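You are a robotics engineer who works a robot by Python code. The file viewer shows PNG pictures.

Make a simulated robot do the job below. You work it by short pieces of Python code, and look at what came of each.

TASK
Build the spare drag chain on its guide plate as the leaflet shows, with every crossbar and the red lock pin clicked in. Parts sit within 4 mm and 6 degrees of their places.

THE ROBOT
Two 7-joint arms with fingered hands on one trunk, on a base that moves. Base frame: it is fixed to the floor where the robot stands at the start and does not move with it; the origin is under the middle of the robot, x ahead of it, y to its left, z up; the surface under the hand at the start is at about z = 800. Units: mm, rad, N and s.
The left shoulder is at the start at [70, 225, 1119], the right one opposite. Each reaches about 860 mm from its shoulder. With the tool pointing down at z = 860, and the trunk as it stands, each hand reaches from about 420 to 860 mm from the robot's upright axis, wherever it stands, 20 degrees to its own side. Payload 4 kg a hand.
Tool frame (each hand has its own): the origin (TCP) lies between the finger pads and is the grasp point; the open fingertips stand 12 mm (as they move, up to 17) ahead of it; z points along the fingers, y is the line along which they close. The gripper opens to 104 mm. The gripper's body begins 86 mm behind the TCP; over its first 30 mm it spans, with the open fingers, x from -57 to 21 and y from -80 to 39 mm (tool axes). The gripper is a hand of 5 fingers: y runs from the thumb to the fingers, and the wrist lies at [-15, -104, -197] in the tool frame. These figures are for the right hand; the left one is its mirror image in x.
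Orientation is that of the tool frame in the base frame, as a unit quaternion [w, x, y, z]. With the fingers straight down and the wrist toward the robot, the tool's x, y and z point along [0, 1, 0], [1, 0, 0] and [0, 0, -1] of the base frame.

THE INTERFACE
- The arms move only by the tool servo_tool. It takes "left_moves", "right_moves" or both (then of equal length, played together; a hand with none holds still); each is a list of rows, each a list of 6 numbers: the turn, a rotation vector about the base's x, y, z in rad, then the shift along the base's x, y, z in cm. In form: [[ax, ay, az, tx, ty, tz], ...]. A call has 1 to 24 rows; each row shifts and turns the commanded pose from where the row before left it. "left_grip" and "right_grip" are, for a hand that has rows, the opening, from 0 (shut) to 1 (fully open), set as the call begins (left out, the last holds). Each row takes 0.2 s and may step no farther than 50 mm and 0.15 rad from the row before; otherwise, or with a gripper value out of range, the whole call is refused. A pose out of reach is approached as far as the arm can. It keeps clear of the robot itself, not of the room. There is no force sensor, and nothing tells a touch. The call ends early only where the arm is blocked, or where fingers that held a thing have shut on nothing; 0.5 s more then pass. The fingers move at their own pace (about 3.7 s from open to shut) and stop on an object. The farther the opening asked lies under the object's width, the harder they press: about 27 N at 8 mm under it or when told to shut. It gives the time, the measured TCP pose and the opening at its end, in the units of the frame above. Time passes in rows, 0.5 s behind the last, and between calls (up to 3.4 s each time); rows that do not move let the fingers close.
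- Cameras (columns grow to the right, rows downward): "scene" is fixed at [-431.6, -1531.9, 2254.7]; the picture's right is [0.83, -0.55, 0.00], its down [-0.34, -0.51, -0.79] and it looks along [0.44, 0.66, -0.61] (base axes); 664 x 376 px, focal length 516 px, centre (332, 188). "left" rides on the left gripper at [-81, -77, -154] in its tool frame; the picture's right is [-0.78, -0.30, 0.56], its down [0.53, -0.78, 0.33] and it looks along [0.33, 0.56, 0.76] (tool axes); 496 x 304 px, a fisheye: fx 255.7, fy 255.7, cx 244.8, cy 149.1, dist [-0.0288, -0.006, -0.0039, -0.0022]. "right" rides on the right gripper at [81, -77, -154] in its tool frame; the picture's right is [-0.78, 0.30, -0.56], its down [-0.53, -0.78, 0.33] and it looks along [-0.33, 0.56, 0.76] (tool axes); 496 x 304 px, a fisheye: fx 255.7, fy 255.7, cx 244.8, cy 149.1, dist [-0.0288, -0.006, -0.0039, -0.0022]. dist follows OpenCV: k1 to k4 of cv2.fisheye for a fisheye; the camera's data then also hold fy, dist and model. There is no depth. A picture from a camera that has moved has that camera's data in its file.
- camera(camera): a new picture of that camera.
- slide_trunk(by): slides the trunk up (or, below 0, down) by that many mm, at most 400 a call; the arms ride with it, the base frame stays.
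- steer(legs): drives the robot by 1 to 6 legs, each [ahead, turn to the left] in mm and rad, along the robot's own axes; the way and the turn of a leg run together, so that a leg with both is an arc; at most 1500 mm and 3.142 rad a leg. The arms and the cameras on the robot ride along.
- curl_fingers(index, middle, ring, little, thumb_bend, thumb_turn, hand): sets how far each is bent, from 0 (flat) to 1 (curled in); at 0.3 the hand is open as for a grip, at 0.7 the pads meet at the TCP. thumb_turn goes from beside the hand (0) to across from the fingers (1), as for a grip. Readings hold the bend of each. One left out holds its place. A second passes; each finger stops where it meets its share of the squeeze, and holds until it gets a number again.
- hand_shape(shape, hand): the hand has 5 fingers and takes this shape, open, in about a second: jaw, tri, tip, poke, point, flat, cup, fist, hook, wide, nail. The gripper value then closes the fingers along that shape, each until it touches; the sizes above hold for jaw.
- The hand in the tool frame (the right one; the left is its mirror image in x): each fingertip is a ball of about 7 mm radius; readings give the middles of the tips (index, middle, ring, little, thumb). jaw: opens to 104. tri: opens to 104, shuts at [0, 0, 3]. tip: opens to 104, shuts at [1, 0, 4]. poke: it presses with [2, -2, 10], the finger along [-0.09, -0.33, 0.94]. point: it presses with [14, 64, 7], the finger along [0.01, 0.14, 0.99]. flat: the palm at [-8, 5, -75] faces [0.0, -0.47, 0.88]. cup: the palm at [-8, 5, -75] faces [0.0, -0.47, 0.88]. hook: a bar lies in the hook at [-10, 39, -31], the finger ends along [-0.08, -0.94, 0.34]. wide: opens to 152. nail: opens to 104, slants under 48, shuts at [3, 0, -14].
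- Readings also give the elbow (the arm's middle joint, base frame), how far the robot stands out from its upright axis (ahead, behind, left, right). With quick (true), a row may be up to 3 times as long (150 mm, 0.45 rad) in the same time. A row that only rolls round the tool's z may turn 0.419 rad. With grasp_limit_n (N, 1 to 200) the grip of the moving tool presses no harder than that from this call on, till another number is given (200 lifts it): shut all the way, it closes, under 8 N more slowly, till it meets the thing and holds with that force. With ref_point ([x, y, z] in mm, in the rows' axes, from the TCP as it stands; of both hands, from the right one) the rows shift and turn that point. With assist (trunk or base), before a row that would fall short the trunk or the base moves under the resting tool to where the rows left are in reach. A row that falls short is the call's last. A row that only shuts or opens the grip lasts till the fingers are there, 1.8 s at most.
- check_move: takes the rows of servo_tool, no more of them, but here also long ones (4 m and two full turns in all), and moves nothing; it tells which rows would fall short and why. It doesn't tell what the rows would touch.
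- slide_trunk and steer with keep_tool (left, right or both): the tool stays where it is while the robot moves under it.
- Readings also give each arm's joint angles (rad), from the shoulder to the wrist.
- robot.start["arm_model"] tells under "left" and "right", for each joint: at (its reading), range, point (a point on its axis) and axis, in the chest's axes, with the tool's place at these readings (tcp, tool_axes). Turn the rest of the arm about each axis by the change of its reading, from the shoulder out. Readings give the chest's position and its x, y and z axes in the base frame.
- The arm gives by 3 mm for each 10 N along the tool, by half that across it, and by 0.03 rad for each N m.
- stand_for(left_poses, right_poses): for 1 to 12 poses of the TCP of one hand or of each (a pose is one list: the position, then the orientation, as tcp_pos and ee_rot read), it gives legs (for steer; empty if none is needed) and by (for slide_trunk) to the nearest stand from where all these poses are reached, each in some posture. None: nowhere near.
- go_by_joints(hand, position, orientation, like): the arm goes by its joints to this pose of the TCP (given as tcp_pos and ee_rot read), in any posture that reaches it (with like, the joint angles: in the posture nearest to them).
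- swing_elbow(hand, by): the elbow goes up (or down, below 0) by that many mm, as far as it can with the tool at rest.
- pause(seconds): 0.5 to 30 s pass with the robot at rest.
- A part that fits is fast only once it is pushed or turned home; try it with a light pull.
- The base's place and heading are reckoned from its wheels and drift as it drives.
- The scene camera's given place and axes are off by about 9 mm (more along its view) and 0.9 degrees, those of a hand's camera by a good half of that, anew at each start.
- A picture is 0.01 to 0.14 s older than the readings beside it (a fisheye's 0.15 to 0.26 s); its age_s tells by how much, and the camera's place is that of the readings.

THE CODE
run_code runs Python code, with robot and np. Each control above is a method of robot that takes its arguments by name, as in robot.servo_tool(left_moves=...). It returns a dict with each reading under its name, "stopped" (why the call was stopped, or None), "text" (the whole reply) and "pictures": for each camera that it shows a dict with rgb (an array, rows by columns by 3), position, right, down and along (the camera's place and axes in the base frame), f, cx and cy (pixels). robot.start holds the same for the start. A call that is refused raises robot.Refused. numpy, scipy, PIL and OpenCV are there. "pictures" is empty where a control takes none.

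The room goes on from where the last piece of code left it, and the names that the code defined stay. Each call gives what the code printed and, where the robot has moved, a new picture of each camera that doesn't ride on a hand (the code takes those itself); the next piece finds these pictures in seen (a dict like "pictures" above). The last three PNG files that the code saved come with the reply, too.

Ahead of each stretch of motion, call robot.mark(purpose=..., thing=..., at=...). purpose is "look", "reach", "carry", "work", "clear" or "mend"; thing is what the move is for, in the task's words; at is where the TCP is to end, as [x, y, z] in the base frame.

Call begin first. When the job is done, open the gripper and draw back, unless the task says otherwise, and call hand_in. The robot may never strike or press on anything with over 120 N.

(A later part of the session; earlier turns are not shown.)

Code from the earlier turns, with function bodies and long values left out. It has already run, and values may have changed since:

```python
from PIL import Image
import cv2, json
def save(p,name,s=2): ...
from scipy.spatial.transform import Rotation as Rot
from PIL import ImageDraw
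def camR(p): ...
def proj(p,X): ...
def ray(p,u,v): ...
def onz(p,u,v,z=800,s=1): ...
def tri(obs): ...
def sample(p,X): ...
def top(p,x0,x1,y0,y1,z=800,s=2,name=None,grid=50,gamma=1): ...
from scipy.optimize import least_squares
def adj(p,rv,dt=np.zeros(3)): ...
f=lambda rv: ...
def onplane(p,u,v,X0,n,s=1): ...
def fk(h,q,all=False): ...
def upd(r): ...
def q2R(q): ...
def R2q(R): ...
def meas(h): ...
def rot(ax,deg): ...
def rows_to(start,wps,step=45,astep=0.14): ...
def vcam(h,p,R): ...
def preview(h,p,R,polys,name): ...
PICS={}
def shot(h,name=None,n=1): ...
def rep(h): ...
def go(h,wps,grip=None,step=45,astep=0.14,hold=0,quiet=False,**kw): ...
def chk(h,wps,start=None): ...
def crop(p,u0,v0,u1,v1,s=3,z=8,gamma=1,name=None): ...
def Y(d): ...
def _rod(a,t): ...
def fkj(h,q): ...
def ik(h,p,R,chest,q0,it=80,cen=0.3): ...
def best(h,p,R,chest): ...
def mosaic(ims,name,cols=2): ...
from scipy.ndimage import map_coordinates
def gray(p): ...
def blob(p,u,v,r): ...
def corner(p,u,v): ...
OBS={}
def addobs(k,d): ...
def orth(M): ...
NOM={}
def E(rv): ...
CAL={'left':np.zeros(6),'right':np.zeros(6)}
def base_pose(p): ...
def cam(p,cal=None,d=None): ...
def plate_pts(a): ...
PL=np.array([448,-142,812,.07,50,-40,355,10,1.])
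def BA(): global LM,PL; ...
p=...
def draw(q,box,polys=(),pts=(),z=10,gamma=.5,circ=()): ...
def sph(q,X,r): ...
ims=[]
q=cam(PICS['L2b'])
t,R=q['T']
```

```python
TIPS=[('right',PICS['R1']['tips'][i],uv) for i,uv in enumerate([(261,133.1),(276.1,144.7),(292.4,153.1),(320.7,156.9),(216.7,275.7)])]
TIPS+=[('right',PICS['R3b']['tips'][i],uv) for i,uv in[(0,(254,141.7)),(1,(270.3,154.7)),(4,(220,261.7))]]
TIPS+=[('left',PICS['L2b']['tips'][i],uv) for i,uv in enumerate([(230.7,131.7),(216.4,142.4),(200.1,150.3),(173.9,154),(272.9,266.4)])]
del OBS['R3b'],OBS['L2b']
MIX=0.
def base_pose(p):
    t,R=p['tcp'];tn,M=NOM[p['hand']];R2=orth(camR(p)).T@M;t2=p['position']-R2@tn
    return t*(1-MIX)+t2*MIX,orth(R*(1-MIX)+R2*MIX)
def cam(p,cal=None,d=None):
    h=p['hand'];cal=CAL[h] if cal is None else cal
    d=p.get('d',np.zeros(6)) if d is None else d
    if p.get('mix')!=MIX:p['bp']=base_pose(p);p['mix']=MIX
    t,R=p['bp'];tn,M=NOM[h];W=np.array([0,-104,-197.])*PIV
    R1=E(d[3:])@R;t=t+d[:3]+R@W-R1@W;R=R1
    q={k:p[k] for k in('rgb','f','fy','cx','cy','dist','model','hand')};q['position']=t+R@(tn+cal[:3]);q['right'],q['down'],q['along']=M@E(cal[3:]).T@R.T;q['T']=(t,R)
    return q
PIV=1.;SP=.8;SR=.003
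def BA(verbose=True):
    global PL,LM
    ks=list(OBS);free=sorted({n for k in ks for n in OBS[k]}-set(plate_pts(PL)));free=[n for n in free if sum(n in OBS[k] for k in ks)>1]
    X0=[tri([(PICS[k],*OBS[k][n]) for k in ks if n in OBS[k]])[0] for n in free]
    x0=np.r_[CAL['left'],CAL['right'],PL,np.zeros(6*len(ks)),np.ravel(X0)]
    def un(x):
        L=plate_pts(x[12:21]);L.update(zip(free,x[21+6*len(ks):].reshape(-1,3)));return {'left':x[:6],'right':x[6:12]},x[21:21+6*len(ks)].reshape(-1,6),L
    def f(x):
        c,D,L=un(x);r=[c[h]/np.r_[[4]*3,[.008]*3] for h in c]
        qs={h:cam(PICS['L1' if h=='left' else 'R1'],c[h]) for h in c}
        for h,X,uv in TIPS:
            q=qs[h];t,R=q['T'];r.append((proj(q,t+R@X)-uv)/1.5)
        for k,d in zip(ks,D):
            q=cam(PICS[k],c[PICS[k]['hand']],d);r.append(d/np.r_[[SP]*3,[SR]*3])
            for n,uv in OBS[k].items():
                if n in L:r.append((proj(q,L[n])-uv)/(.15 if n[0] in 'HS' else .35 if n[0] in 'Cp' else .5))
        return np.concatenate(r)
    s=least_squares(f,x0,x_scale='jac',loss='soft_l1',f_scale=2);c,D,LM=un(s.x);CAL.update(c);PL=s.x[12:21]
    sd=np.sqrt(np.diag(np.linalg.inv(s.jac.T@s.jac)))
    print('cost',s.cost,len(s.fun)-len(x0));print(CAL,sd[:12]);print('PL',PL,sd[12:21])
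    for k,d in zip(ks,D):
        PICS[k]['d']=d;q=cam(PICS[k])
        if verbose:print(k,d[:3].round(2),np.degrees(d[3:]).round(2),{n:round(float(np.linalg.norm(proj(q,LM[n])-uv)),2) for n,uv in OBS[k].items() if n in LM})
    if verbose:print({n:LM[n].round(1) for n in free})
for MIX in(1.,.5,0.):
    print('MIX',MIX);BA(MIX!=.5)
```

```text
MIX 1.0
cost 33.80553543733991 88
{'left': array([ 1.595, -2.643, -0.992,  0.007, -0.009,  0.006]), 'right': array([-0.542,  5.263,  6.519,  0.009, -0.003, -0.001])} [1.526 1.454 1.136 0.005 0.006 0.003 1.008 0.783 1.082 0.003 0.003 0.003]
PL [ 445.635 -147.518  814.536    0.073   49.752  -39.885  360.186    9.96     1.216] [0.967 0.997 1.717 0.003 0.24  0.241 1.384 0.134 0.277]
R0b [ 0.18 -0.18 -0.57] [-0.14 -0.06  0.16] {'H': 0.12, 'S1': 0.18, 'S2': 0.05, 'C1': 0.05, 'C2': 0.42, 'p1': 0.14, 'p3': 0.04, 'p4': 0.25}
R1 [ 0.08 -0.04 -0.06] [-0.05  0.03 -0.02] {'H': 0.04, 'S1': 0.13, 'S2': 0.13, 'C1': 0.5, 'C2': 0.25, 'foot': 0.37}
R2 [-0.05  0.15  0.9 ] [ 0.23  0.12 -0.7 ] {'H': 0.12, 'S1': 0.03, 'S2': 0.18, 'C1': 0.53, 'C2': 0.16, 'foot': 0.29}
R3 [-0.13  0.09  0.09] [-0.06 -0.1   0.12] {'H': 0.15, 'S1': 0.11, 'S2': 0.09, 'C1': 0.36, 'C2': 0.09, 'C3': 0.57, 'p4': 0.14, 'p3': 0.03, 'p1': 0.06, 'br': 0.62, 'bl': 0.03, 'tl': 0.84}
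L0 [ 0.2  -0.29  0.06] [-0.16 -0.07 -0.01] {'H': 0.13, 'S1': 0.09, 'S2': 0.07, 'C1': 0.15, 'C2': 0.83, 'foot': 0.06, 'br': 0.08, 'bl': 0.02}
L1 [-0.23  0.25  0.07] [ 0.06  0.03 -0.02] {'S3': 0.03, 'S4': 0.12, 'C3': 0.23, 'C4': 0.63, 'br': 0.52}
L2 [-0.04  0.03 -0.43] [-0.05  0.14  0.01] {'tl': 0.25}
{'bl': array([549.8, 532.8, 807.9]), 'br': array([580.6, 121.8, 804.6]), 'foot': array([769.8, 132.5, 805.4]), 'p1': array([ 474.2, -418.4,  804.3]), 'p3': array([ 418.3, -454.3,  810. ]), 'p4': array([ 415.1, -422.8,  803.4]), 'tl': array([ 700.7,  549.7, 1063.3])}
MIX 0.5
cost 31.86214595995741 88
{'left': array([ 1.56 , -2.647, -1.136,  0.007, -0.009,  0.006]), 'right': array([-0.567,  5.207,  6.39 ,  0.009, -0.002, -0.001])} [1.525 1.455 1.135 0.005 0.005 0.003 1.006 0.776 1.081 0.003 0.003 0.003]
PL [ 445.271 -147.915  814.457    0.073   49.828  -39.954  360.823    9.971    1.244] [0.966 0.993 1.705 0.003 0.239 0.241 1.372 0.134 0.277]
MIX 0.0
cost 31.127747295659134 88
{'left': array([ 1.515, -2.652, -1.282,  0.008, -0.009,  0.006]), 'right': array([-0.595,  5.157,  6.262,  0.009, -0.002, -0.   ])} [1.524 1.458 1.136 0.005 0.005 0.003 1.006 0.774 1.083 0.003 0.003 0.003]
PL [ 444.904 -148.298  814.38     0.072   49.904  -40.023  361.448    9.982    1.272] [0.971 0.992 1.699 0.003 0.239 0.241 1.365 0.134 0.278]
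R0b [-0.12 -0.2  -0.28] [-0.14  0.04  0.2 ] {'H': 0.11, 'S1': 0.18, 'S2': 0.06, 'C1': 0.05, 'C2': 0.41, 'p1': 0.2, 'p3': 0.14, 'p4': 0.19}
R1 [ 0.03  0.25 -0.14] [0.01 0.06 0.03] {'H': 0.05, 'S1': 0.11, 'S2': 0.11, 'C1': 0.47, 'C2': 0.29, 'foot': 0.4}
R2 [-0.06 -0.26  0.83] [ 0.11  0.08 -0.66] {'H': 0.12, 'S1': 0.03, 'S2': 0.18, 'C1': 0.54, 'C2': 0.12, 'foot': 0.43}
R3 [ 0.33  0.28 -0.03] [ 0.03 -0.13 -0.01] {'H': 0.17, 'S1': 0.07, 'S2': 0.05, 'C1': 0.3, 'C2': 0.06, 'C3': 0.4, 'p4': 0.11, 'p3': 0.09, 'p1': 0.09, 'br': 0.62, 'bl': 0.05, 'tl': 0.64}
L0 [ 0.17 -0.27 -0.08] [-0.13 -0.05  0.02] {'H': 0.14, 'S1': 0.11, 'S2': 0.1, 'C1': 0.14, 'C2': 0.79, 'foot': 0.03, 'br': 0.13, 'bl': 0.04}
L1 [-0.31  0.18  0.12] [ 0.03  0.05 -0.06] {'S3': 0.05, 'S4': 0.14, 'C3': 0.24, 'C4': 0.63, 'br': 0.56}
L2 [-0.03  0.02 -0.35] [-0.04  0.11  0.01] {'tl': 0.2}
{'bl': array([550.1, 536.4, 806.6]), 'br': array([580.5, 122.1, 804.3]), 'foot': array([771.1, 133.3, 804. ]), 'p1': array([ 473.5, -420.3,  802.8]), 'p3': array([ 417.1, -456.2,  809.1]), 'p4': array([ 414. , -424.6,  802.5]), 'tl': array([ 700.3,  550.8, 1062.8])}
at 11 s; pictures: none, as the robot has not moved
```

```python
from scipy.spatial import ConvexHull
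def prism(prof,a0,a1,ax=1):
    prof=np.array(prof,float);return np.r_[np.insert(prof,ax,a0,1),np.insert(prof,ax,a1,1)]
def box(x0,x1,y0,y1,z0,z1):return prism([(x0,z0),(x1,z0),(x1,z1),(x0,z1)],y0,y1)
def arc(cx,cz,r,a0,a1,n=4):return [(cx+r*np.cos(t),cz+r*np.sin(t)) for t in np.radians(np.linspace(a0,a1,n))]
def mir(ps):return ps+[p*[1,-1,1] for p in ps]
DIM=dict(wo=27,wi=22.5,vo=21.5,vi=17.5,b=10,hb=30,hh=34,hi=31,xe=42,xs0=21,xs1=35,hs=24,zf=3,xi=43,ri=8,zi=.5,pr=4.5,pz=15,px=28,pw=26.5,hw=4,rh=6,cf=2)
def hook_side(D,x0):
    g=D
    return [box(x0,g['xs0'],g['wi'],g['wo'],0,g['hh']),
      prism([(g['xs0']-1,g['hs']),(g['xe'],g['hs'])]+arc(g['xe']-g['rh'],g['hh']-g['rh'],g['rh'],0,90)+[(g['xs0']-1,g['hh'])],g['wi'],g['wo']),
      prism([(g['xs1'],g['zf']),(g['xe']-g['cf'],g['zf']),(g['xe'],g['zf']+g['cf']),(g['xe'],g['hs']+1),(g['xs1'],g['hs']+1)],g['wi'],g['wo'])]
def pin_side(g):
    return [box(-g['b'],g['b'],g['vi'],g['wo'],0,g['hb']),
      prism([(-g['b'],g['zi']),(-g['b'],g['hi'])]+arc(-g['xi']+g['ri'],g['hi']-g['ri'],g['ri'],90,180)+arc(-g['xi']+g['ri'],g['zi']+g['ri'],g['ri'],180,270),g['vi'],g['vo']),
      prism(arc(-g['px'],g['pz'],g['pr'],0,330,12),g['vo']-1,g['pw'])]
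def m_link(g):return mir(hook_side(g,g['b'])+pin_side(g))+[box(-g['b'],g['b'],-g['vi']-1,g['vi']+1,0,g['hw'])]
def rays(q,uv):
    x=(uv[:,0]-q['cx'])/q['f'];y=(uv[:,1]-q['cy'])/q['f']
    if q.get('model')!='fisheye':
        d=np.c_[x,y,np.ones(len(x))];return d/np.linalg.norm(d,axis=1)[:,None]@camR(q)
    td=np.maximum(np.hypot(x,y),1e-9);th=td.copy();k=q['dist']
    for i in range(8):th=np.minimum(td/(1+k[0]*th**2+k[1]*th**4+k[2]*th**6+k[3]*th**8),1.4)
    return np.c_[x/td*np.sin(th),y/td*np.sin(th),np.cos(th)]@camR(q)
def place(ps,T):return [p@T[1].T+T[0] for p in ps]
def hulls(ps):return [np.unique(ConvexHull(p).equations.round(6),axis=0) for p in ps]
def cast(o,d,H):
    best=np.full(len(d),np.inf)
    for e in H:
        a=d@e[:,:3].T;b=-(e[:,:3]@o+e[:,3]);t=b/np.where(np.abs(a)<1e-12,1e-12,a)
        t0=np.where(a<0,t,-np.inf).max(1);t1=np.where(a>=0,t,np.inf).min(1)
        best=np.where((t0<t1)&(t0>0),np.minimum(best,t0),best)
    return best
def esamples(ps,sp=1.5):
    A=[];B=[];Tt=[];o=0
    for p in ps:
        n=len(p)//2
        for i in range(n):
            for a,b in((i,(i+1)%n),(n+i,n+(i+1)%n),(i,n+i)):
                L=np.linalg.norm(p[a]-p[b])
                if L<.3:continue
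                m=max(1,int(L/sp));A+=[o+a]*m;B+=[o+b]*m;Tt+=list((np.arange(m)+.5)/m)
        o+=len(p)
    return np.array(A),np.array(B),np.array(Tt)[:,None]
def sil(q,ps,others=(),sp=1.5,allvis=False):
    V=np.concatenate(ps);A,B,t=esamples(ps,sp);X=V[A]*(1-t)+V[B]*t;uv=proj(q,X);e=V[B]-V[A];e/=np.linalg.norm(e,axis=1)[:,None]
    tg=proj(q,X+.1*e)-uv;ln=np.linalg.norm(tg,axis=1);tg/=ln[:,None]+1e-12;n=np.c_[tg[:,1],-tg[:,0]]
    o=q['position'];H=hulls(ps);Ho=hulls(others);dist=np.linalg.norm(X-o,axis=1)
    if allvis:return uv[cast(o,(X-o)/dist[:,None],H+Ho)>dist-.3]
    hit=lambda s,H_:np.isfinite(cast(o,rays(q,uv+s*n),H_))
    a,b=hit(.15,H),hit(-.15,H);n[a]*=-1;ok=(a!=b)&(ln*10*dist/q['f']>.25)
    ok&=~hit(1.,H+Ho)&~hit(2.2,H+Ho)&hit(-1.2,H)
    if Ho:ok&=cast(o,rays(q,uv-1.5*n),Ho)>dist
    h_,w_=q['rgb'].shape[:2];ok&=(uv[:,0]>3)&(uv[:,0]<w_-3)&(uv[:,1]>3)&(uv[:,1]<h_-3)
    if q.get('mask') is not None:ok&=q['mask'][np.clip(uv[:,1].astype(int),0,h_-1),np.clip(uv[:,0].astype(int),0,w_-1)]==0
    return A[ok],B[ok],t[ok],uv[ok],n[ok]
def search(g,uv,n,rng,thr):
    s=np.arange(-rng-1,rng+1.01,.25);pts=uv[:,None]+s[None,:,None]*n[:,None];tg=np.c_[-n[:,1],n[:,0]][:,None]
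    pr=sum(map_coordinates(g,[(pts+k*tg)[...,1]-.5,(pts+k*tg)[...,0]-.5],order=3,mode='nearest',prefilter=False) for k in(-.5,0,.5))/3
    gr=pr[:,4:]-pr[:,:-4];s=s[2:-2];pk=np.zeros_like(gr,bool);pk[:,1:-1]=(gr[:,1:-1]>=gr[:,2:])&(gr[:,1:-1]>gr[:,:-2])
    sc=np.where(pk,gr*np.exp(-(s/(1.3*rng))**2),-1);i=np.clip(sc.argmax(1),1,len(s)-2);r=np.arange(len(i))
    a,b,c=gr[r,i-1],gr[r,i],gr[r,i+1];off=s[i]+.25*np.clip(.5*(a-c)/(a-2*b+c-1e-9),-1,1)
    return off,(sc[r,i]>0)&(b>thr),b
from scipy.ndimage import spline_filter
CH={'dark':lambda q:gray(q)}
def feat(q,ch):
    if ('F',ch) not in q:q[('F',ch)]=spline_filter(CH[ch](q).astype(float))
    return q[('F',ch)]
def fit(x0,scene,rngs=(4,3,2,1.5,1.5),prior=None,thr=5,verbose=True):
    # scene(x) -> list of (camera, pieces, other pieces, channel)
    x=np.array(x0,float)
    for rng in rngs:
        M=[]
        for q,ps,ot,ch in scene(x):
            A,B,t,uv,n=sil(q,ps,ot)
            if len(A)==0:M.append((A,B,t,uv,n,np.zeros(0)));continue
            off,ok,b=search(feat(q,ch),uv,n,rng,thr);M.append((A[ok],B[ok],t[ok],(uv+off[:,None]*n)[ok],n[ok],np.clip(b[ok]/(4*thr),0,1)))
        def f(x):
            r=[]
            for (q,ps,ot,ch),(A,B,t,uv,n,w) in zip(scene(x),M):
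                V=np.concatenate(ps);e=((proj(q,V[A]*(1-t)+V[B]*t)-uv)*n).sum(1);c=rng*.25;r.append(w*np.sign(e)*c*np.sqrt(np.log1p((e/c)**2))/.4)
            if prior:r.append(prior(x))
            return np.concatenate(r)
        s=least_squares(f,x,diff_step=None,max_nfev=12,x_scale='jac');x=s.x
    sd=np.sqrt(np.diag(np.linalg.pinv(s.jac.T@s.jac)));N=sum(len(m[0]) for m in M)
    if verbose:print('n',[len(m[0]) for m in M],'rms px %.2f'%(.4*np.sqrt(np.mean(s.fun[:N]**2))))
    return x,sd,M
def show(sc,M=None,name='a.png',size=700,cols=3,gamma=.55):
    ims=[]
    for i,(q,ps,ot,ch) in enumerate(sc):
        uv=sil(q,ps,ot,.6,True);c=(uv.min(0)+uv.max(0))/2;r=min(150,(uv.max(0)-uv.min(0)).max()/2+8);h_,w_=q['rgb'].shape[:2]
        c=np.clip(c,r,[w_-r,h_-r]);bx=(c[0]-r,c[1]-r,c[0]+r,c[1]+r);z=size/2/r
        im=draw(q,bx,pts=[(M[i][3],(255,0,0))] if M else [],z=z,gamma=gamma);d=ImageDraw.Draw(im)
        d.point([tuple(x) for x in (uv-bx[:2])*z],fill=(255,255,0));ims.append(im)
    mosaic(ims,name,min(cols,len(ims)))
def flat(x,y,z,deg):return np.array([x,y,z],float),rot('z',deg)
Q={k:cam(PICS[k]) for k in OBS}
ZT=802.4
print(onz(Q['R1'],468,630,806,3),onz(Q['R1'],625,347,806,3),onz(Q['R0b'],712,430,806,3))
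sc=lambda x:[(Q[k],place(m_link(DIM),flat(x[0],x[1],ZT,x[2])),[],'dark') for k in('R0b','R1','R2')]
xB,sd,M=fit([*onz(Q['R1'],468,630,806,3)[:2],192],sc);print(xB,sd);show(sc(xB),M)
sc=lambda x:[(Q[k],place(m_link(DIM),flat(x[0],x[1],ZT,x[2])),[],'dark') for k in('R0b','R1','L0')]
xA,sd,M=fit([*onz(Q['R1'],625,347,806,3)[:2],0],sc);print(xA,sd);show(sc(xA),M,'b.png')
sc=lambda x:[(Q[k],place(m_link(DIM),flat(x[0],x[1],ZT,x[2])),[],'dark') for k in('R0b','L0')]
xC,sd,M=fit([*onz(Q['R0b'],712,430,806,3)[:2],193],sc);print(xC,sd);show(sc(xC),M,'c.png')
```

```text
[ 508.161 -295.931  806.   ] [ 639.782 -170.815  806.   ] [ 737.007 -447.022  806.   ]
n [245, 239, 218] rms px 0.29
[ 510.492 -295.984  192.395] [0.083 0.056 0.095]
n [329, 301, 304] rms px 0.31
[ 641.236 -176.899   -0.84 ] [0.101 0.055 0.108]
n [324, 302] rms px 0.39
[ 734.849 -439.662  195.945] [0.132 0.095 0.179]
at 11 s; pictures: c.png
```

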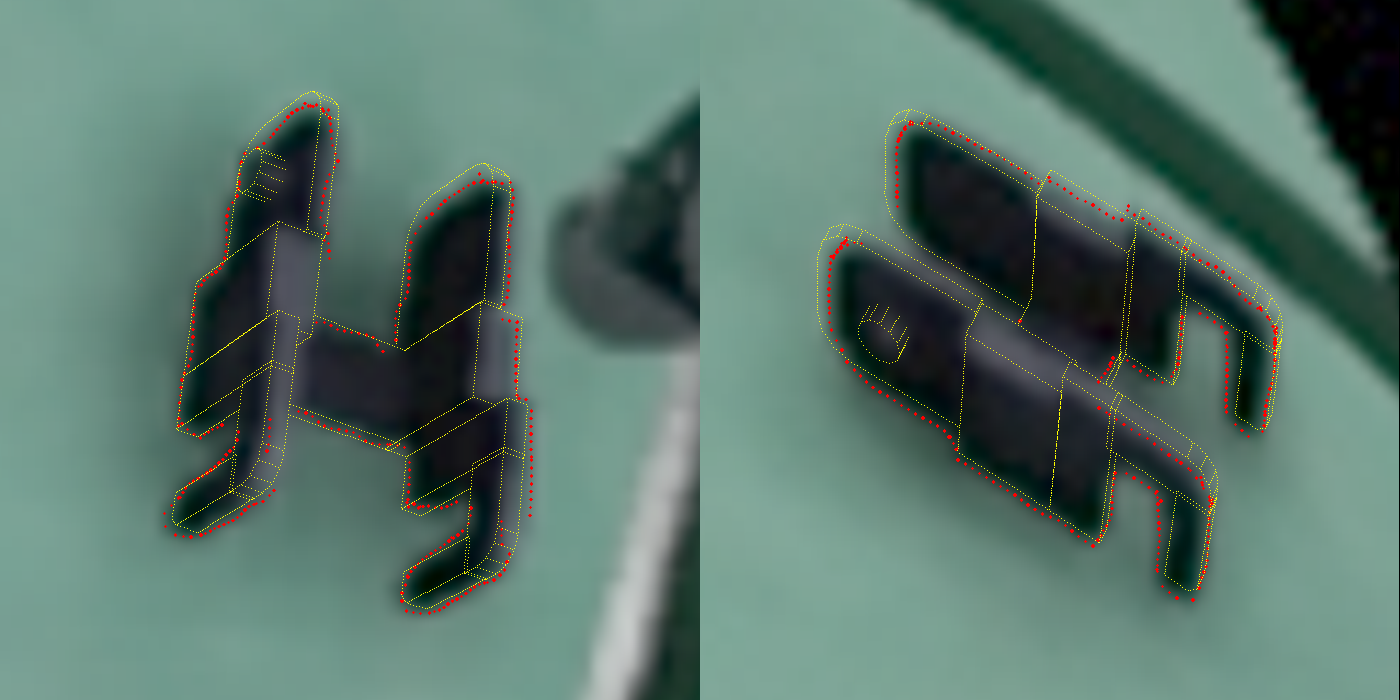

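```python
def hmask(q,p):
    m=np.zeros(q['rgb'].shape[:2],np.uint8);t,R=q['T'];uv=proj(q,t+p['tips']@R.T)
    fl=(lambda a:np.array(a,float)) if q['hand']=='right' else (lambda a:np.array(a,float)*[-1,1]+[497,0])
    I=lambda a:tuple(int(round(v)) for v in a)
    cv2.fillPoly(m,[fl([(312,105),(330,94),(360,100),(400,133),(458,203),(496,188),(496,304),(395,304),(355,238),(290,280),(254,276),(254,240),(275,200),(302,180),(302,165),(325,160)]).astype(np.int32)],1)
    cv2.line(m,I(uv[4]),I(fl((280,245))),1,25);cv2.circle(m,I(uv[4]*.8+fl((280,245))*.2),17,1,-1)
    for i in range(4):cv2.line(m,I(uv[i]),I(fl((295+8*i,122+8*i))),1,19)
    cv2.line(m,I(uv[0]*.75+fl((285,112))*.25),I(fl((285,115))),1,24);cv2.line(m,I(fl((285,120))),I(fl((320,118))),1,32)
    return m
def QC(k):
    p=PICS[k];q=cam(p)
    if 'tips' in p:q['mask']=hmask(q,p)
    feat(q,'dark');return q
def shift(q,du,dv):
    q=dict(q);q['cx']+=du;q['cy']+=dv;return q
Q={k:QC(k) for k in OBS}
keys=[k for k in DIM];d0=np.array([DIM[k] for k in keys])
VW=[(0,'R0b'),(0,'R1'),(0,'R2'),(0,'R3'),(1,'R0b'),(1,'R1'),(1,'L0'),(2,'R0b'),(2,'L0')]
def sc(x):
    m=m_link(dict(zip(keys,x[10:10+len(keys)])));s=x[10+len(keys):].reshape(-1,2)
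    return [(shift(Q[k],*s[j]),place(m,flat(x[3*i],x[3*i+1],x[9],x[3*i+2])),[],'dark') for j,(i,k) in enumerate(VW)]
x0=np.r_[xB,xA,xC,ZT,d0,np.zeros(2*len(VW))]
x,sd,M=fit(x0,sc,rngs=(3,2,2,1.5,1.5,1.2),prior=lambda x:np.r_[(x[10:10+len(keys)]-d0)/2,x[10+len(keys):]/.15])
print(x[:10],sd[:10]);print({k:(round(a,2),round(b,2)) for k,a,b in zip(keys,x[10:].tolist(),sd[10:].tolist())});print(x[10+len(keys):])
show(sc(x),M,size=620);xL=x
```

```text
n [260, 254, 240, 1, 317, 299, 324, 310, 309] rms px 0.17
[ 510.834 -295.8    192.408  641.968 -176.061   -1.344  736.174 -440.225  196.833  800.955] [0.191 0.132 0.07  0.29  0.184 0.086 0.415 0.378 0.142 0.49 ]
{'wo': (27.53, 0.07), 'wi': (22.65, 0.07), 'vo': (22.08, 0.09), 'vi': (18.01, 0.07), 'b': (9.73, 0.1), 'hb': (28.44, 0.36), 'hh': (32.5, 0.35), 'hi': (31.85, 0.35), 'xe': (42.54, 0.14), 'xs0': (21.74, 0.18), 'xs1': (33.95, 0.18), 'hs': (22.4, 0.5), 'zf': (1.44, 0.37), 'xi': (39.23, 0.17), 'ri': (9.18, 0.55), 'zi': (0.53, 0.37), 'pr': (5.03, 0.13), 'pz': (16.48, 0.47), 'px': (28.17, 0.21), 'pw': (27.55, 0.11), 'hw': (2.73, 0.47), 'rh': (7.89, 0.56), 'cf': (1.32, 0.63)}
[-0.016 -0.005 -0.07   0.107  0.106 -0.013  0.001 -0.001  0.12   0.005 -0.025 -0.078  0.062  0.073  0.155  0.053 -0.169  0.228]
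at 11 s; pictures: a.png
```

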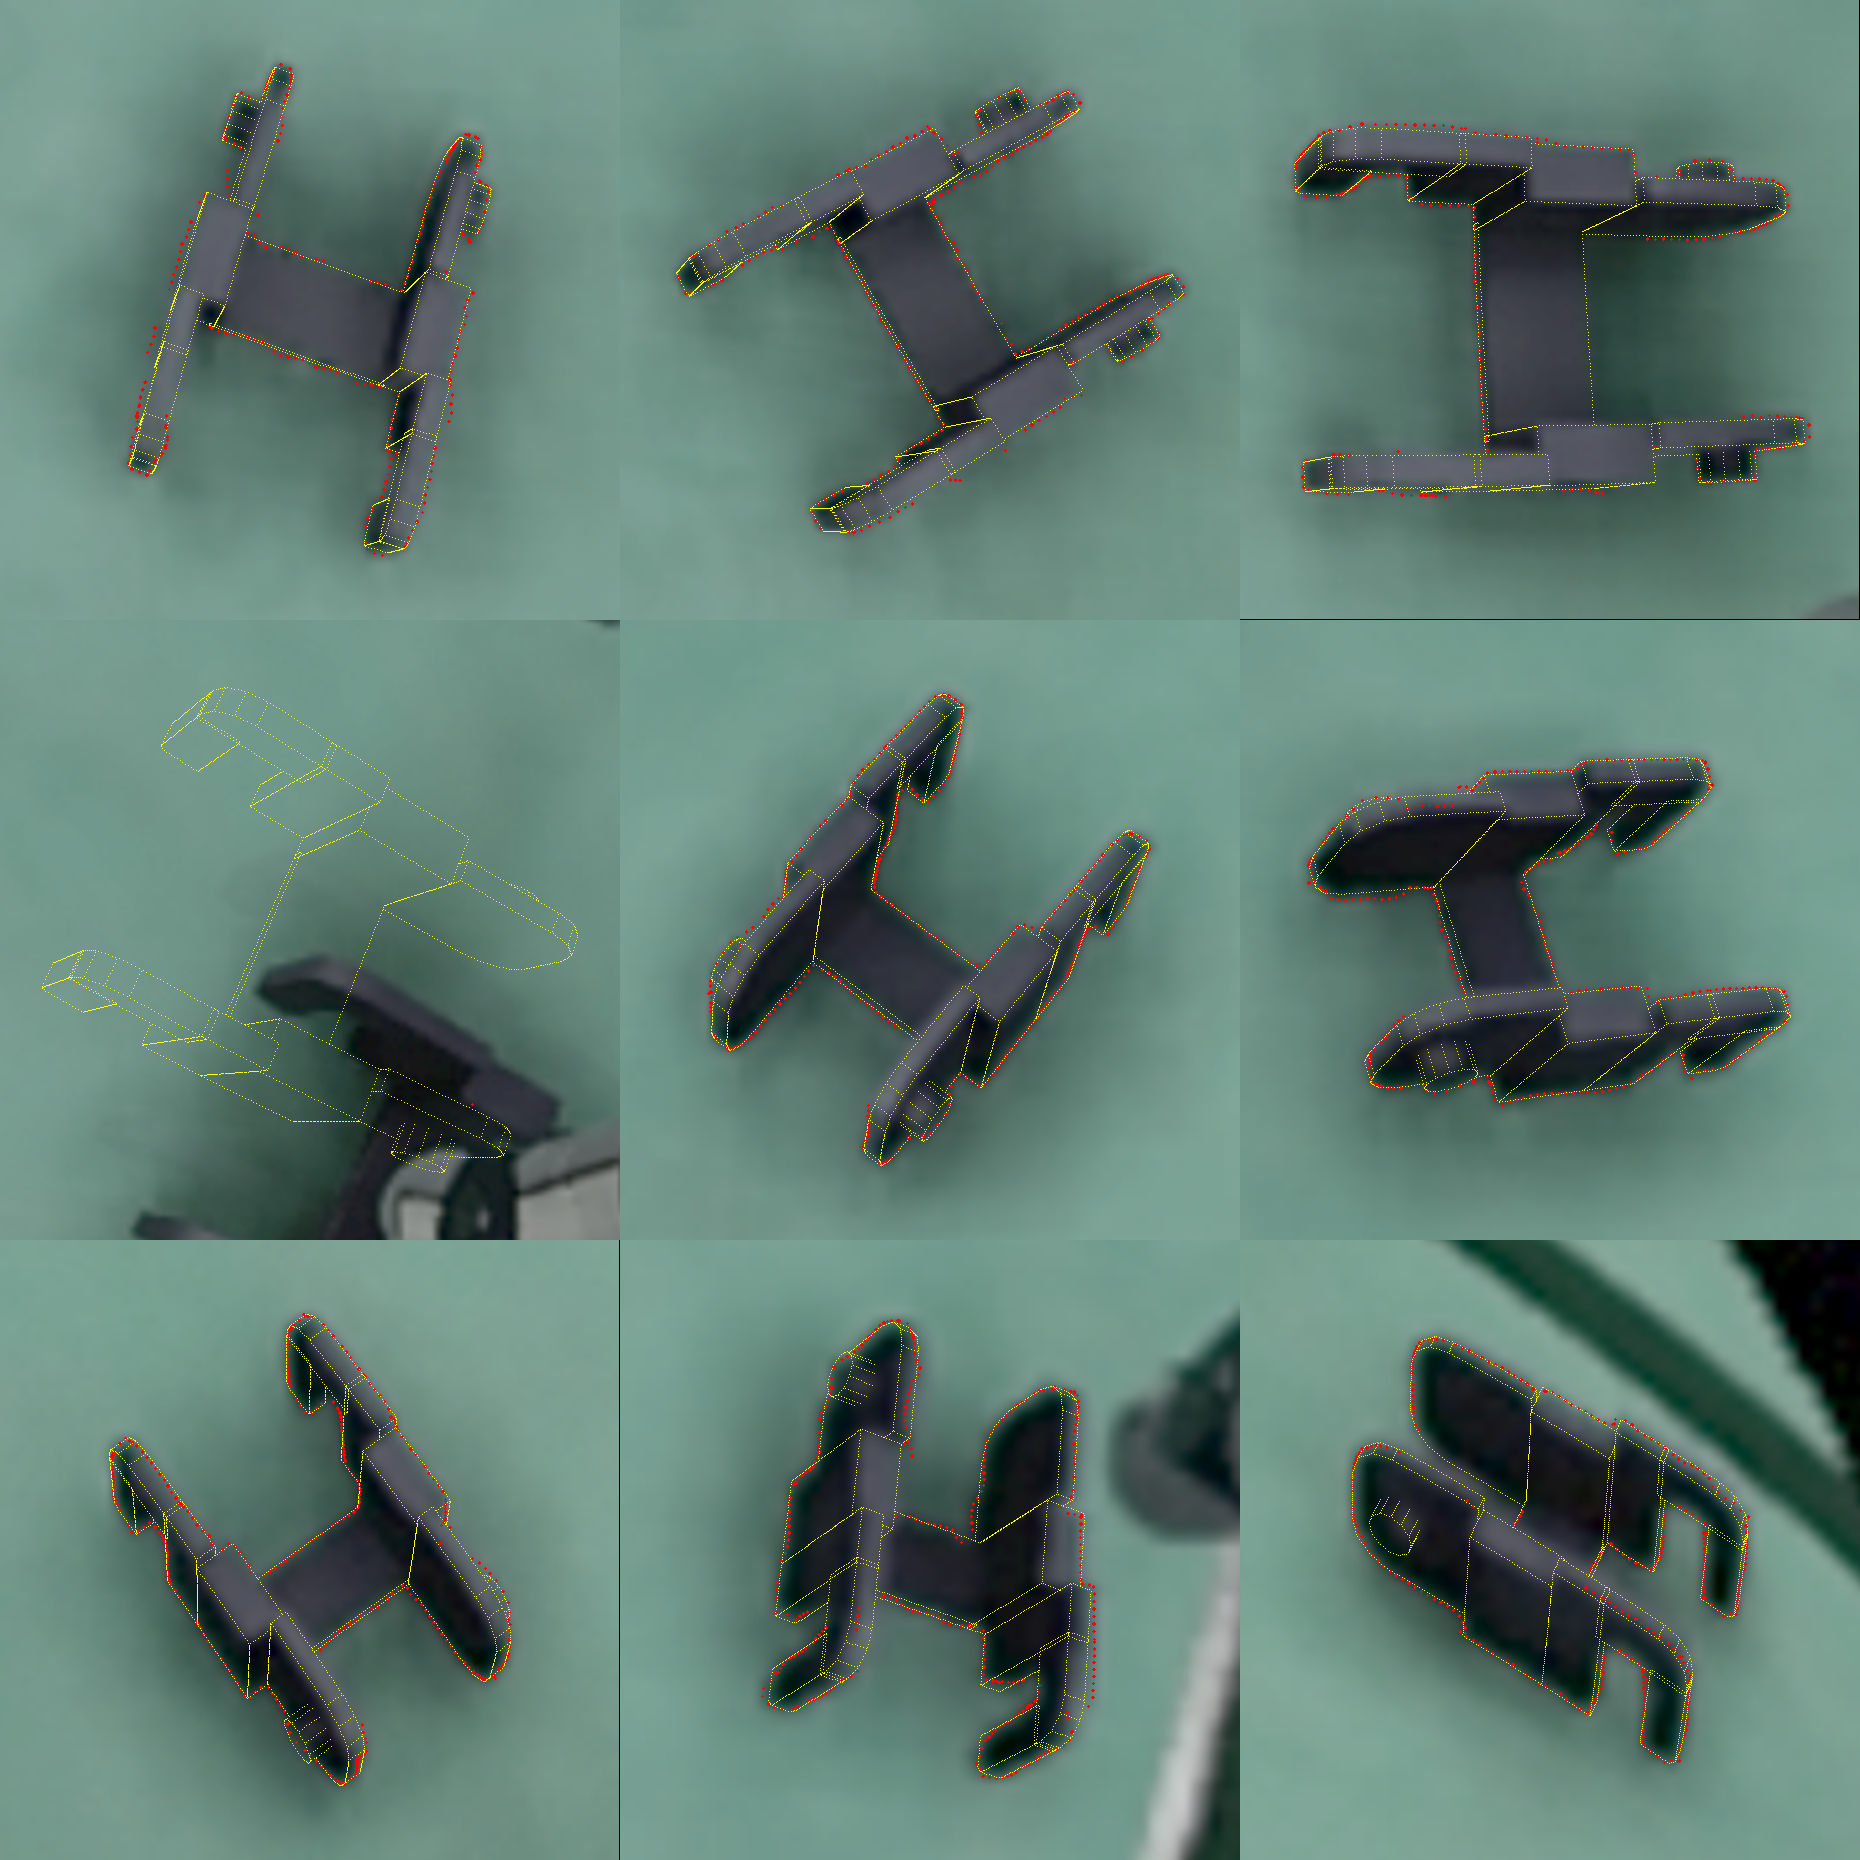

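```python
DIM.update(dict(zip(keys,xL[10:10+len(keys)].tolist())));ZT=801.3;xA=xL[3:6];xC=xL[6:9];ML=m_link(DIM)
shot('right','R3c',8);PICS['R3c']['d']=PICS['R3']['d'];Q['R3c']=QC('R3c')
a=onz(Q['R3c'],708,722,830,3);b=onz(Q['R3c'],653,851,830,3);print(a,b);c=(a+b)/2;yw=np.degrees(np.arctan2(*(a-b)[1::-1]))+90
sc=lambda x:[(Q['R3c'],place(ML,flat(x[0],x[1],x[3],x[2])),[],'dark')]
xB,sd,M=fit([c[0],c[1],yw,ZT],sc);print(xB,sd);show(sc(xB),M,size=1000)
s2=shot('scene','S2',4)
mosaic([crop(PICS['S1'],900,540,1320,850,z=6),crop(s2,900,540,1320,850,z=6)],'b.png')
```

```text
[ 548.352 -301.059  830.   ] [ 554.847 -344.721  830.   ]
n [197] rms px 0.15
[ 550.551 -323.326  188.162  802.416] [0.134 0.088 0.086 0.334]
at 11 s; pictures: a.png, b.png
```

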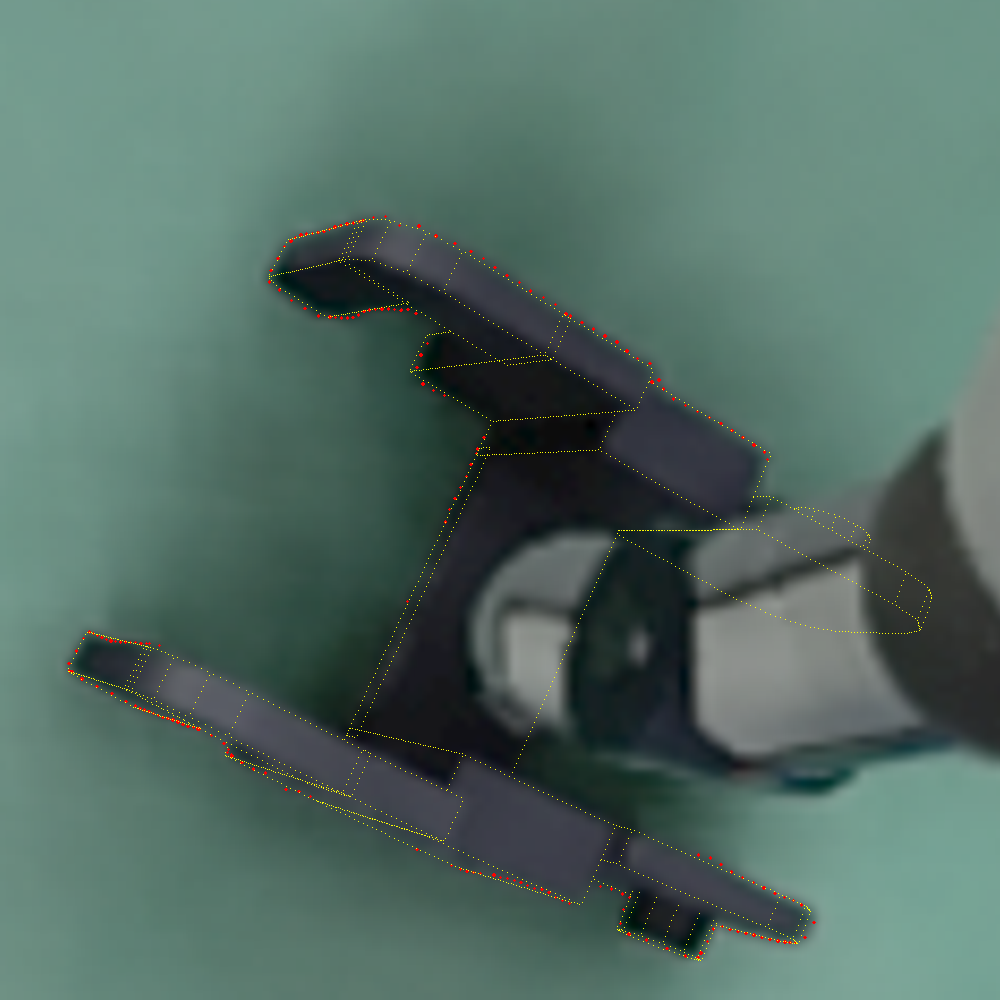

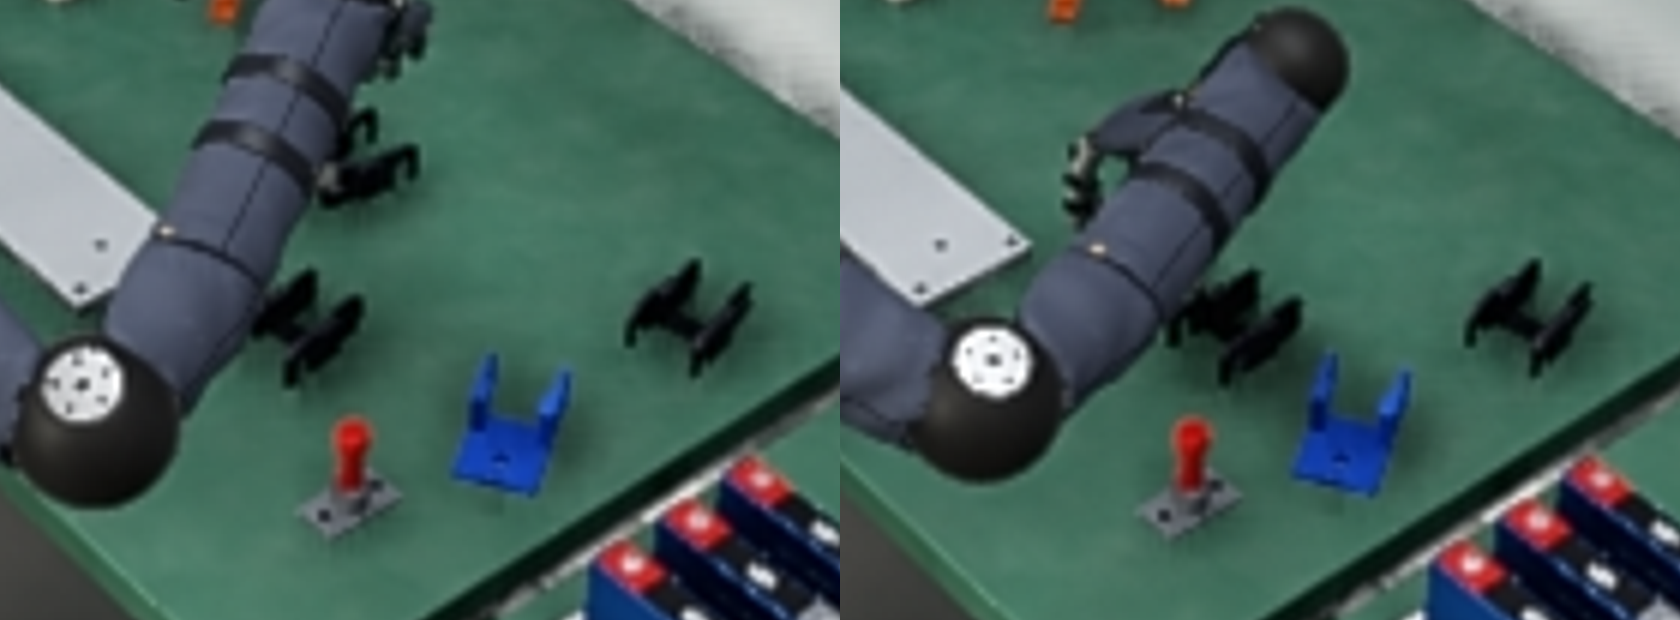

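```python
FL=np.diag([1.,-1,-1])
def look(h,k,n=8):
    shot(h,k,n);Q[k]=QC(k);return Q[k]
def fitflat(q,m,x0,ch='dark',z=None,zs=1.5,name=None,others=(),rngs=(5,4,3,2,1.5,1.2)):
    z=ZT if z is None else z
    sc=lambda x:[(q,place(m,flat(x[0],x[1],x[3],x[2])),others,ch)]
    x,sd,M=fit([*x0[:3],z],sc,rngs=rngs,prior=lambda x:np.array([(x[3]-z)/zs]));print('flat',x,sd)
    if name:show(sc(x),M,name,size=800)
    return x
def gpose(x,s,z,flip=False):
    t,R=flat(x[0],x[1],ZT,x[2]);return t+R@[s,0,z],(R@rot('z',180) if flip else R)@FL
g=gpose(xB,5,22.5)
robot.mark(purpose='reach',thing='first chain link',at=g[0].tolist())
go('right',[(g[0]+[0,0,28],g[1])],step=30)
xB=fitflat(look('right','R4'),ML,xB,name='a.png')
```

```text
right tcp [ 546.  -324.   852.3] err [0.399 0.036 0.5  ] rot err deg [0.098 0.237 0.099] open 81.1 q [1.093, 0.892, -0.969, 1.21, 1.864, -1.611, -1.459] t 11.9
n [10] rms px 0.08
flat [ 553.591 -328.092  197.694  801.284] [0.384 0.757 0.675 1.496]
at 12 s; pictures: scene, a.png
```

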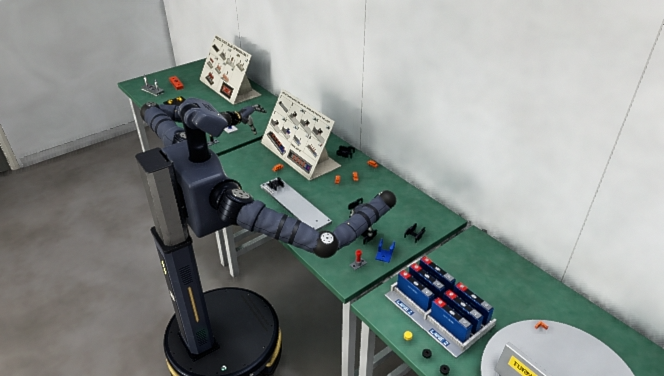

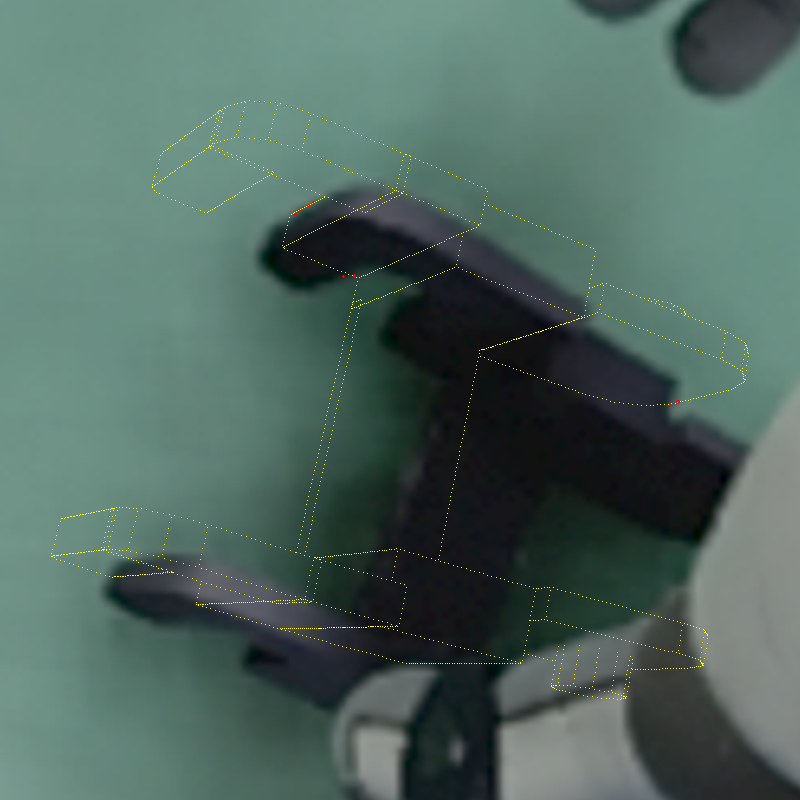

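```python
def coarse(q,m,x0,ch='dark',z=None,rng=30,yaws=(-15,-10,-5,0,5,10,15)):
    z=ZT if z is None else z
    g=cv2.GaussianBlur(CH[ch](q).astype(np.float32),(0,0),1.2);gx=cv2.Sobel(g,-1,1,0)/8;gy=cv2.Sobel(g,-1,0,1)/8
    if q.get('mask') is not None:gx[q['mask']>0]=0;gy[q['mask']>0]=0
    q0=dict(q);q0['mask']=None;bs=(-1e9,);h_,w_=g.shape
    for dy in yaws:
        A,B,t,uv,n=sil(q0,place(m,flat(x0[0],x0[1],z,x0[2]+dy)),sp=2.5);s=np.arange(-rng,rng+1)
        U=np.clip(uv[:,0].astype(int)[None,None]+s[:,None,None],0,w_-1);V=np.clip(uv[:,1].astype(int)[None,None]+s[None,:,None],0,h_-1)
        S_=np.clip(gx[V,U]*n[:,0]+gy[V,U]*n[:,1],-8,8).mean(2);i,j=np.unravel_index(S_.argmax(),S_.shape)
        if S_[i,j]>bs[0]:bs=(S_[i,j],s[i],s[j],dy)
    c=proj(q,np.array([x0[0],x0[1],z+12]))+bs[1:3]
    return np.r_[onz(q,*c,z+12)[:2],x0[2]+bs[3]]
def find(q,m,x0,ch='dark',z=None,name=None,**k):return fitflat(q,m,coarse(q,m,x0,ch,z,**k),ch,z,name=name)
xB=find(Q['R4'],ML,[551,-323,188])
xB=find(look('right','R4b'),ML,xB)
upd(robot.pause(seconds=0.5))
xB=find(look('right','R4c'),ML,xB,name='a.png')
```

```text
n [144] rms px 0.19
flat [ 567.88  -335.369  187.06   802.132] [0.144 0.226 0.153 0.435]
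n [145] rms px 0.19
flat [ 567.871 -335.408  187.027  802.282] [0.144 0.229 0.156 0.436]
n [155] rms px 0.19
flat [ 566.038 -333.045  187.233  803.259] [0.127 0.204 0.135 0.373]
at 12 s; pictures: scene, a.png
```

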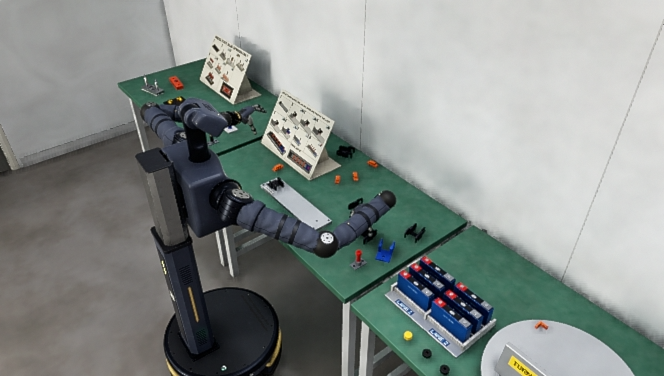

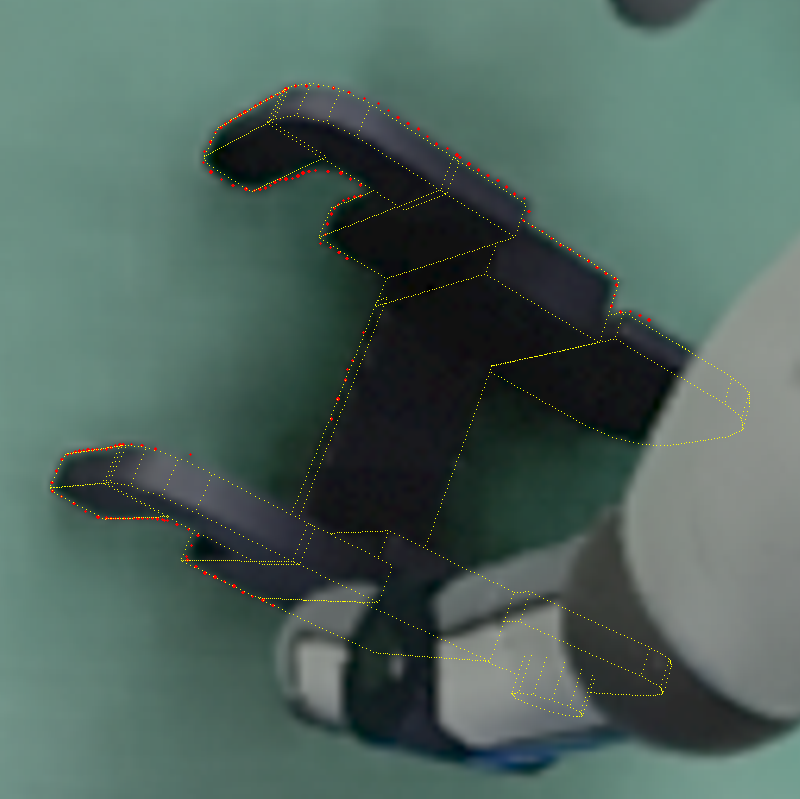

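```python
for k in('R4','R4b','R4c'):print(k,PICS[k]['tcp'][0],PICS[k]['position'],PICS[k]['age_s'])
def lastrow(a,b):
    r=np.array(rows_to(a,[b])[0][-1]);return r[3:]*10,r[:3]
LAG={'L1':lastrow(PICS['L0']['tcp'],PICS['L1']['cmd']),'L2':lastrow(PICS['L1']['cmd'],PICS['L2']['cmd']),'R2':lastrow(PICS['R1']['cmd'],PICS['R2']['cmd']),'R3':lastrow(PICS['R2']['cmd'],PICS['R3']['cmd'])}
print(LAG)
shot('left','L3',8);addobs('L3',dict(tl=(652,188)));save(PICS['L3'],'a.png',3)
for k in LAG:PICS[k].setdefault('tcp0',PICS[k]['tcp'])
for al in(0.06,0.18,.12):
    for k,(dt,dr) in LAG.items():
        t,R=PICS[k]['tcp0'];a=al*(1 if k[0]=='R' else .5);PICS[k]['tcp']=(t-a*dt,E(-a*dr)@R);PICS[k]['mix']=None
    print('alpha',al);o=OBS.pop('L3',None);BA(al==.12)
```

```text
R4 [ 546.  -324.   852.3] [ 478.1 -412.1 1004.8] 0.238
R4b [ 546.  -324.   852.3] [ 478.1 -412.1 1004.8] 0.238
R4c [ 546.4 -324.2  851.9] [ 477.4 -411.6 1004.9] 0.247
{'L1': (array([-8.886, 40.214, -8.357]), array([ 0.002, -0.015,  0.03 ])), 'L2': (array([  1.95 ,  23.798, -15.39 ]), array([-0.012, -0.11 ,  0.049])), 'R2': (array([ -1.  ,   3.25, -13.75]), array([0.   , 0.   , 0.131])), 'R3': (array([ -1.  ,   2.75, -15.  ]), array([0.   , 0.   , 0.118]))}
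alpha 0.06
cost 27.87415749608468 88
{'left': array([ 1.804, -2.804, -1.267,  0.007, -0.01 ,  0.007]), 'right': array([-0.788,  5.146,  6.283,  0.009, -0.002, -0.002])} [1.551 1.448 1.136 0.005 0.006 0.004 1.002 0.771 1.082 0.003 0.003 0.003]
PL [ 444.899 -148.804  815.475    0.071   49.791  -39.933  360.572    9.959    1.286] [0.966 0.991 1.699 0.003 0.239 0.241 1.367 0.133 0.276]
alpha 0.18
cost 32.070181016555125 88
{'left': array([ 2.224, -3.26 , -1.305,  0.005, -0.013,  0.008]), 'right': array([-1.127,  5.077,  6.345,  0.01 , -0.002, -0.005])} [1.615 1.431 1.141 0.005 0.006 0.004 1.005 0.777 1.083 0.003 0.003 0.004]
PL [ 444.968 -149.916  817.741    0.069   49.547  -39.729  358.957    9.904    1.305] [0.965 0.995 1.714 0.003 0.24  0.24  1.375 0.133 0.272]
alpha 0.12
cost 28.205771553930585 88
{'left': array([ 2.029, -3.002, -1.28 ,  0.006, -0.012,  0.007]), 'right': array([-0.955,  5.138,  6.312,  0.01 , -0.002, -0.003])} [1.582 1.438 1.138 0.005 0.006 0.004 1.001 0.771 1.082 0.003 0.003 0.003]
PL [ 444.906 -149.34   816.591    0.07    49.672  -39.834  359.743    9.933    1.297] [0.962 0.992 1.704 0.003 0.239 0.24  1.371 0.133 0.274]
R0b [-0.1  -0.2   0.01] [-0.13  0.04 -0.04] {'H': 0.14, 'S1': 0.16, 'S2': 0.06, 'C1': 0.04, 'C2': 0.4, 'p1': 0.02, 'p3': 0.24, 'p4': 0.06}
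R1 [-0.01  0.21  0.14] [ 0.06  0.08 -0.17] {'H': 0.05, 'S1': 0.13, 'S2': 0.18, 'C1': 0.49, 'C2': 0.22, 'foot': 0.1}
R2 [-0.06 -0.25  0.61] [ 0.08  0.05 -0.16] {'H': 0.1, 'S1': 0.02, 'S2': 0.15, 'C1': 0.51, 'C2': 0.05, 'foot': 0.15}
R3 [ 0.32  0.47 -0.39] [ 0.05 -0.16  0.44] {'H': 0.15, 'S1': 0.07, 'S2': 0.06, 'C1': 0.28, 'C2': 0.07, 'C3': 0.4, 'p4': 0.03, 'p3': 0.15, 'p1': 0.01, 'br': 0.65, 'bl': 0.13, 'tl': 0.51}
L0 [ 0.1  -0.4  -0.11] [-0.19 -0.02 -0.04] {'H': 0.13, 'S1': 0.13, 'S2': 0.11, 'C1': 0.16, 'C2': 0.77, 'foot': 0.06, 'br': 0.14, 'bl': 0.11}
L1 [-0.21  0.17  0.05] [ 0.04  0.03 -0.02] {'S3': 0.03, 'S4': 0.12, 'C3': 0.24, 'C4': 0.64, 'br': 0.5}
L2 [-0.03  0.02 -0.29] [-0.03  0.09  0.01] {'tl': 0.17}
{'bl': array([551. , 528.7, 809.3]), 'br': array([580.6, 119.2, 806.7]), 'foot': array([770.4, 130.5, 805.7]), 'p1': array([ 472.8, -420.3,  804.2]), 'p3': array([ 416.9, -454.5,  814.9]), 'p4': array([ 413.7, -423.8,  806.6]), 'tl': array([ 701.7,  548.8, 1063.2])}
at 12 s; pictures: a.png
```

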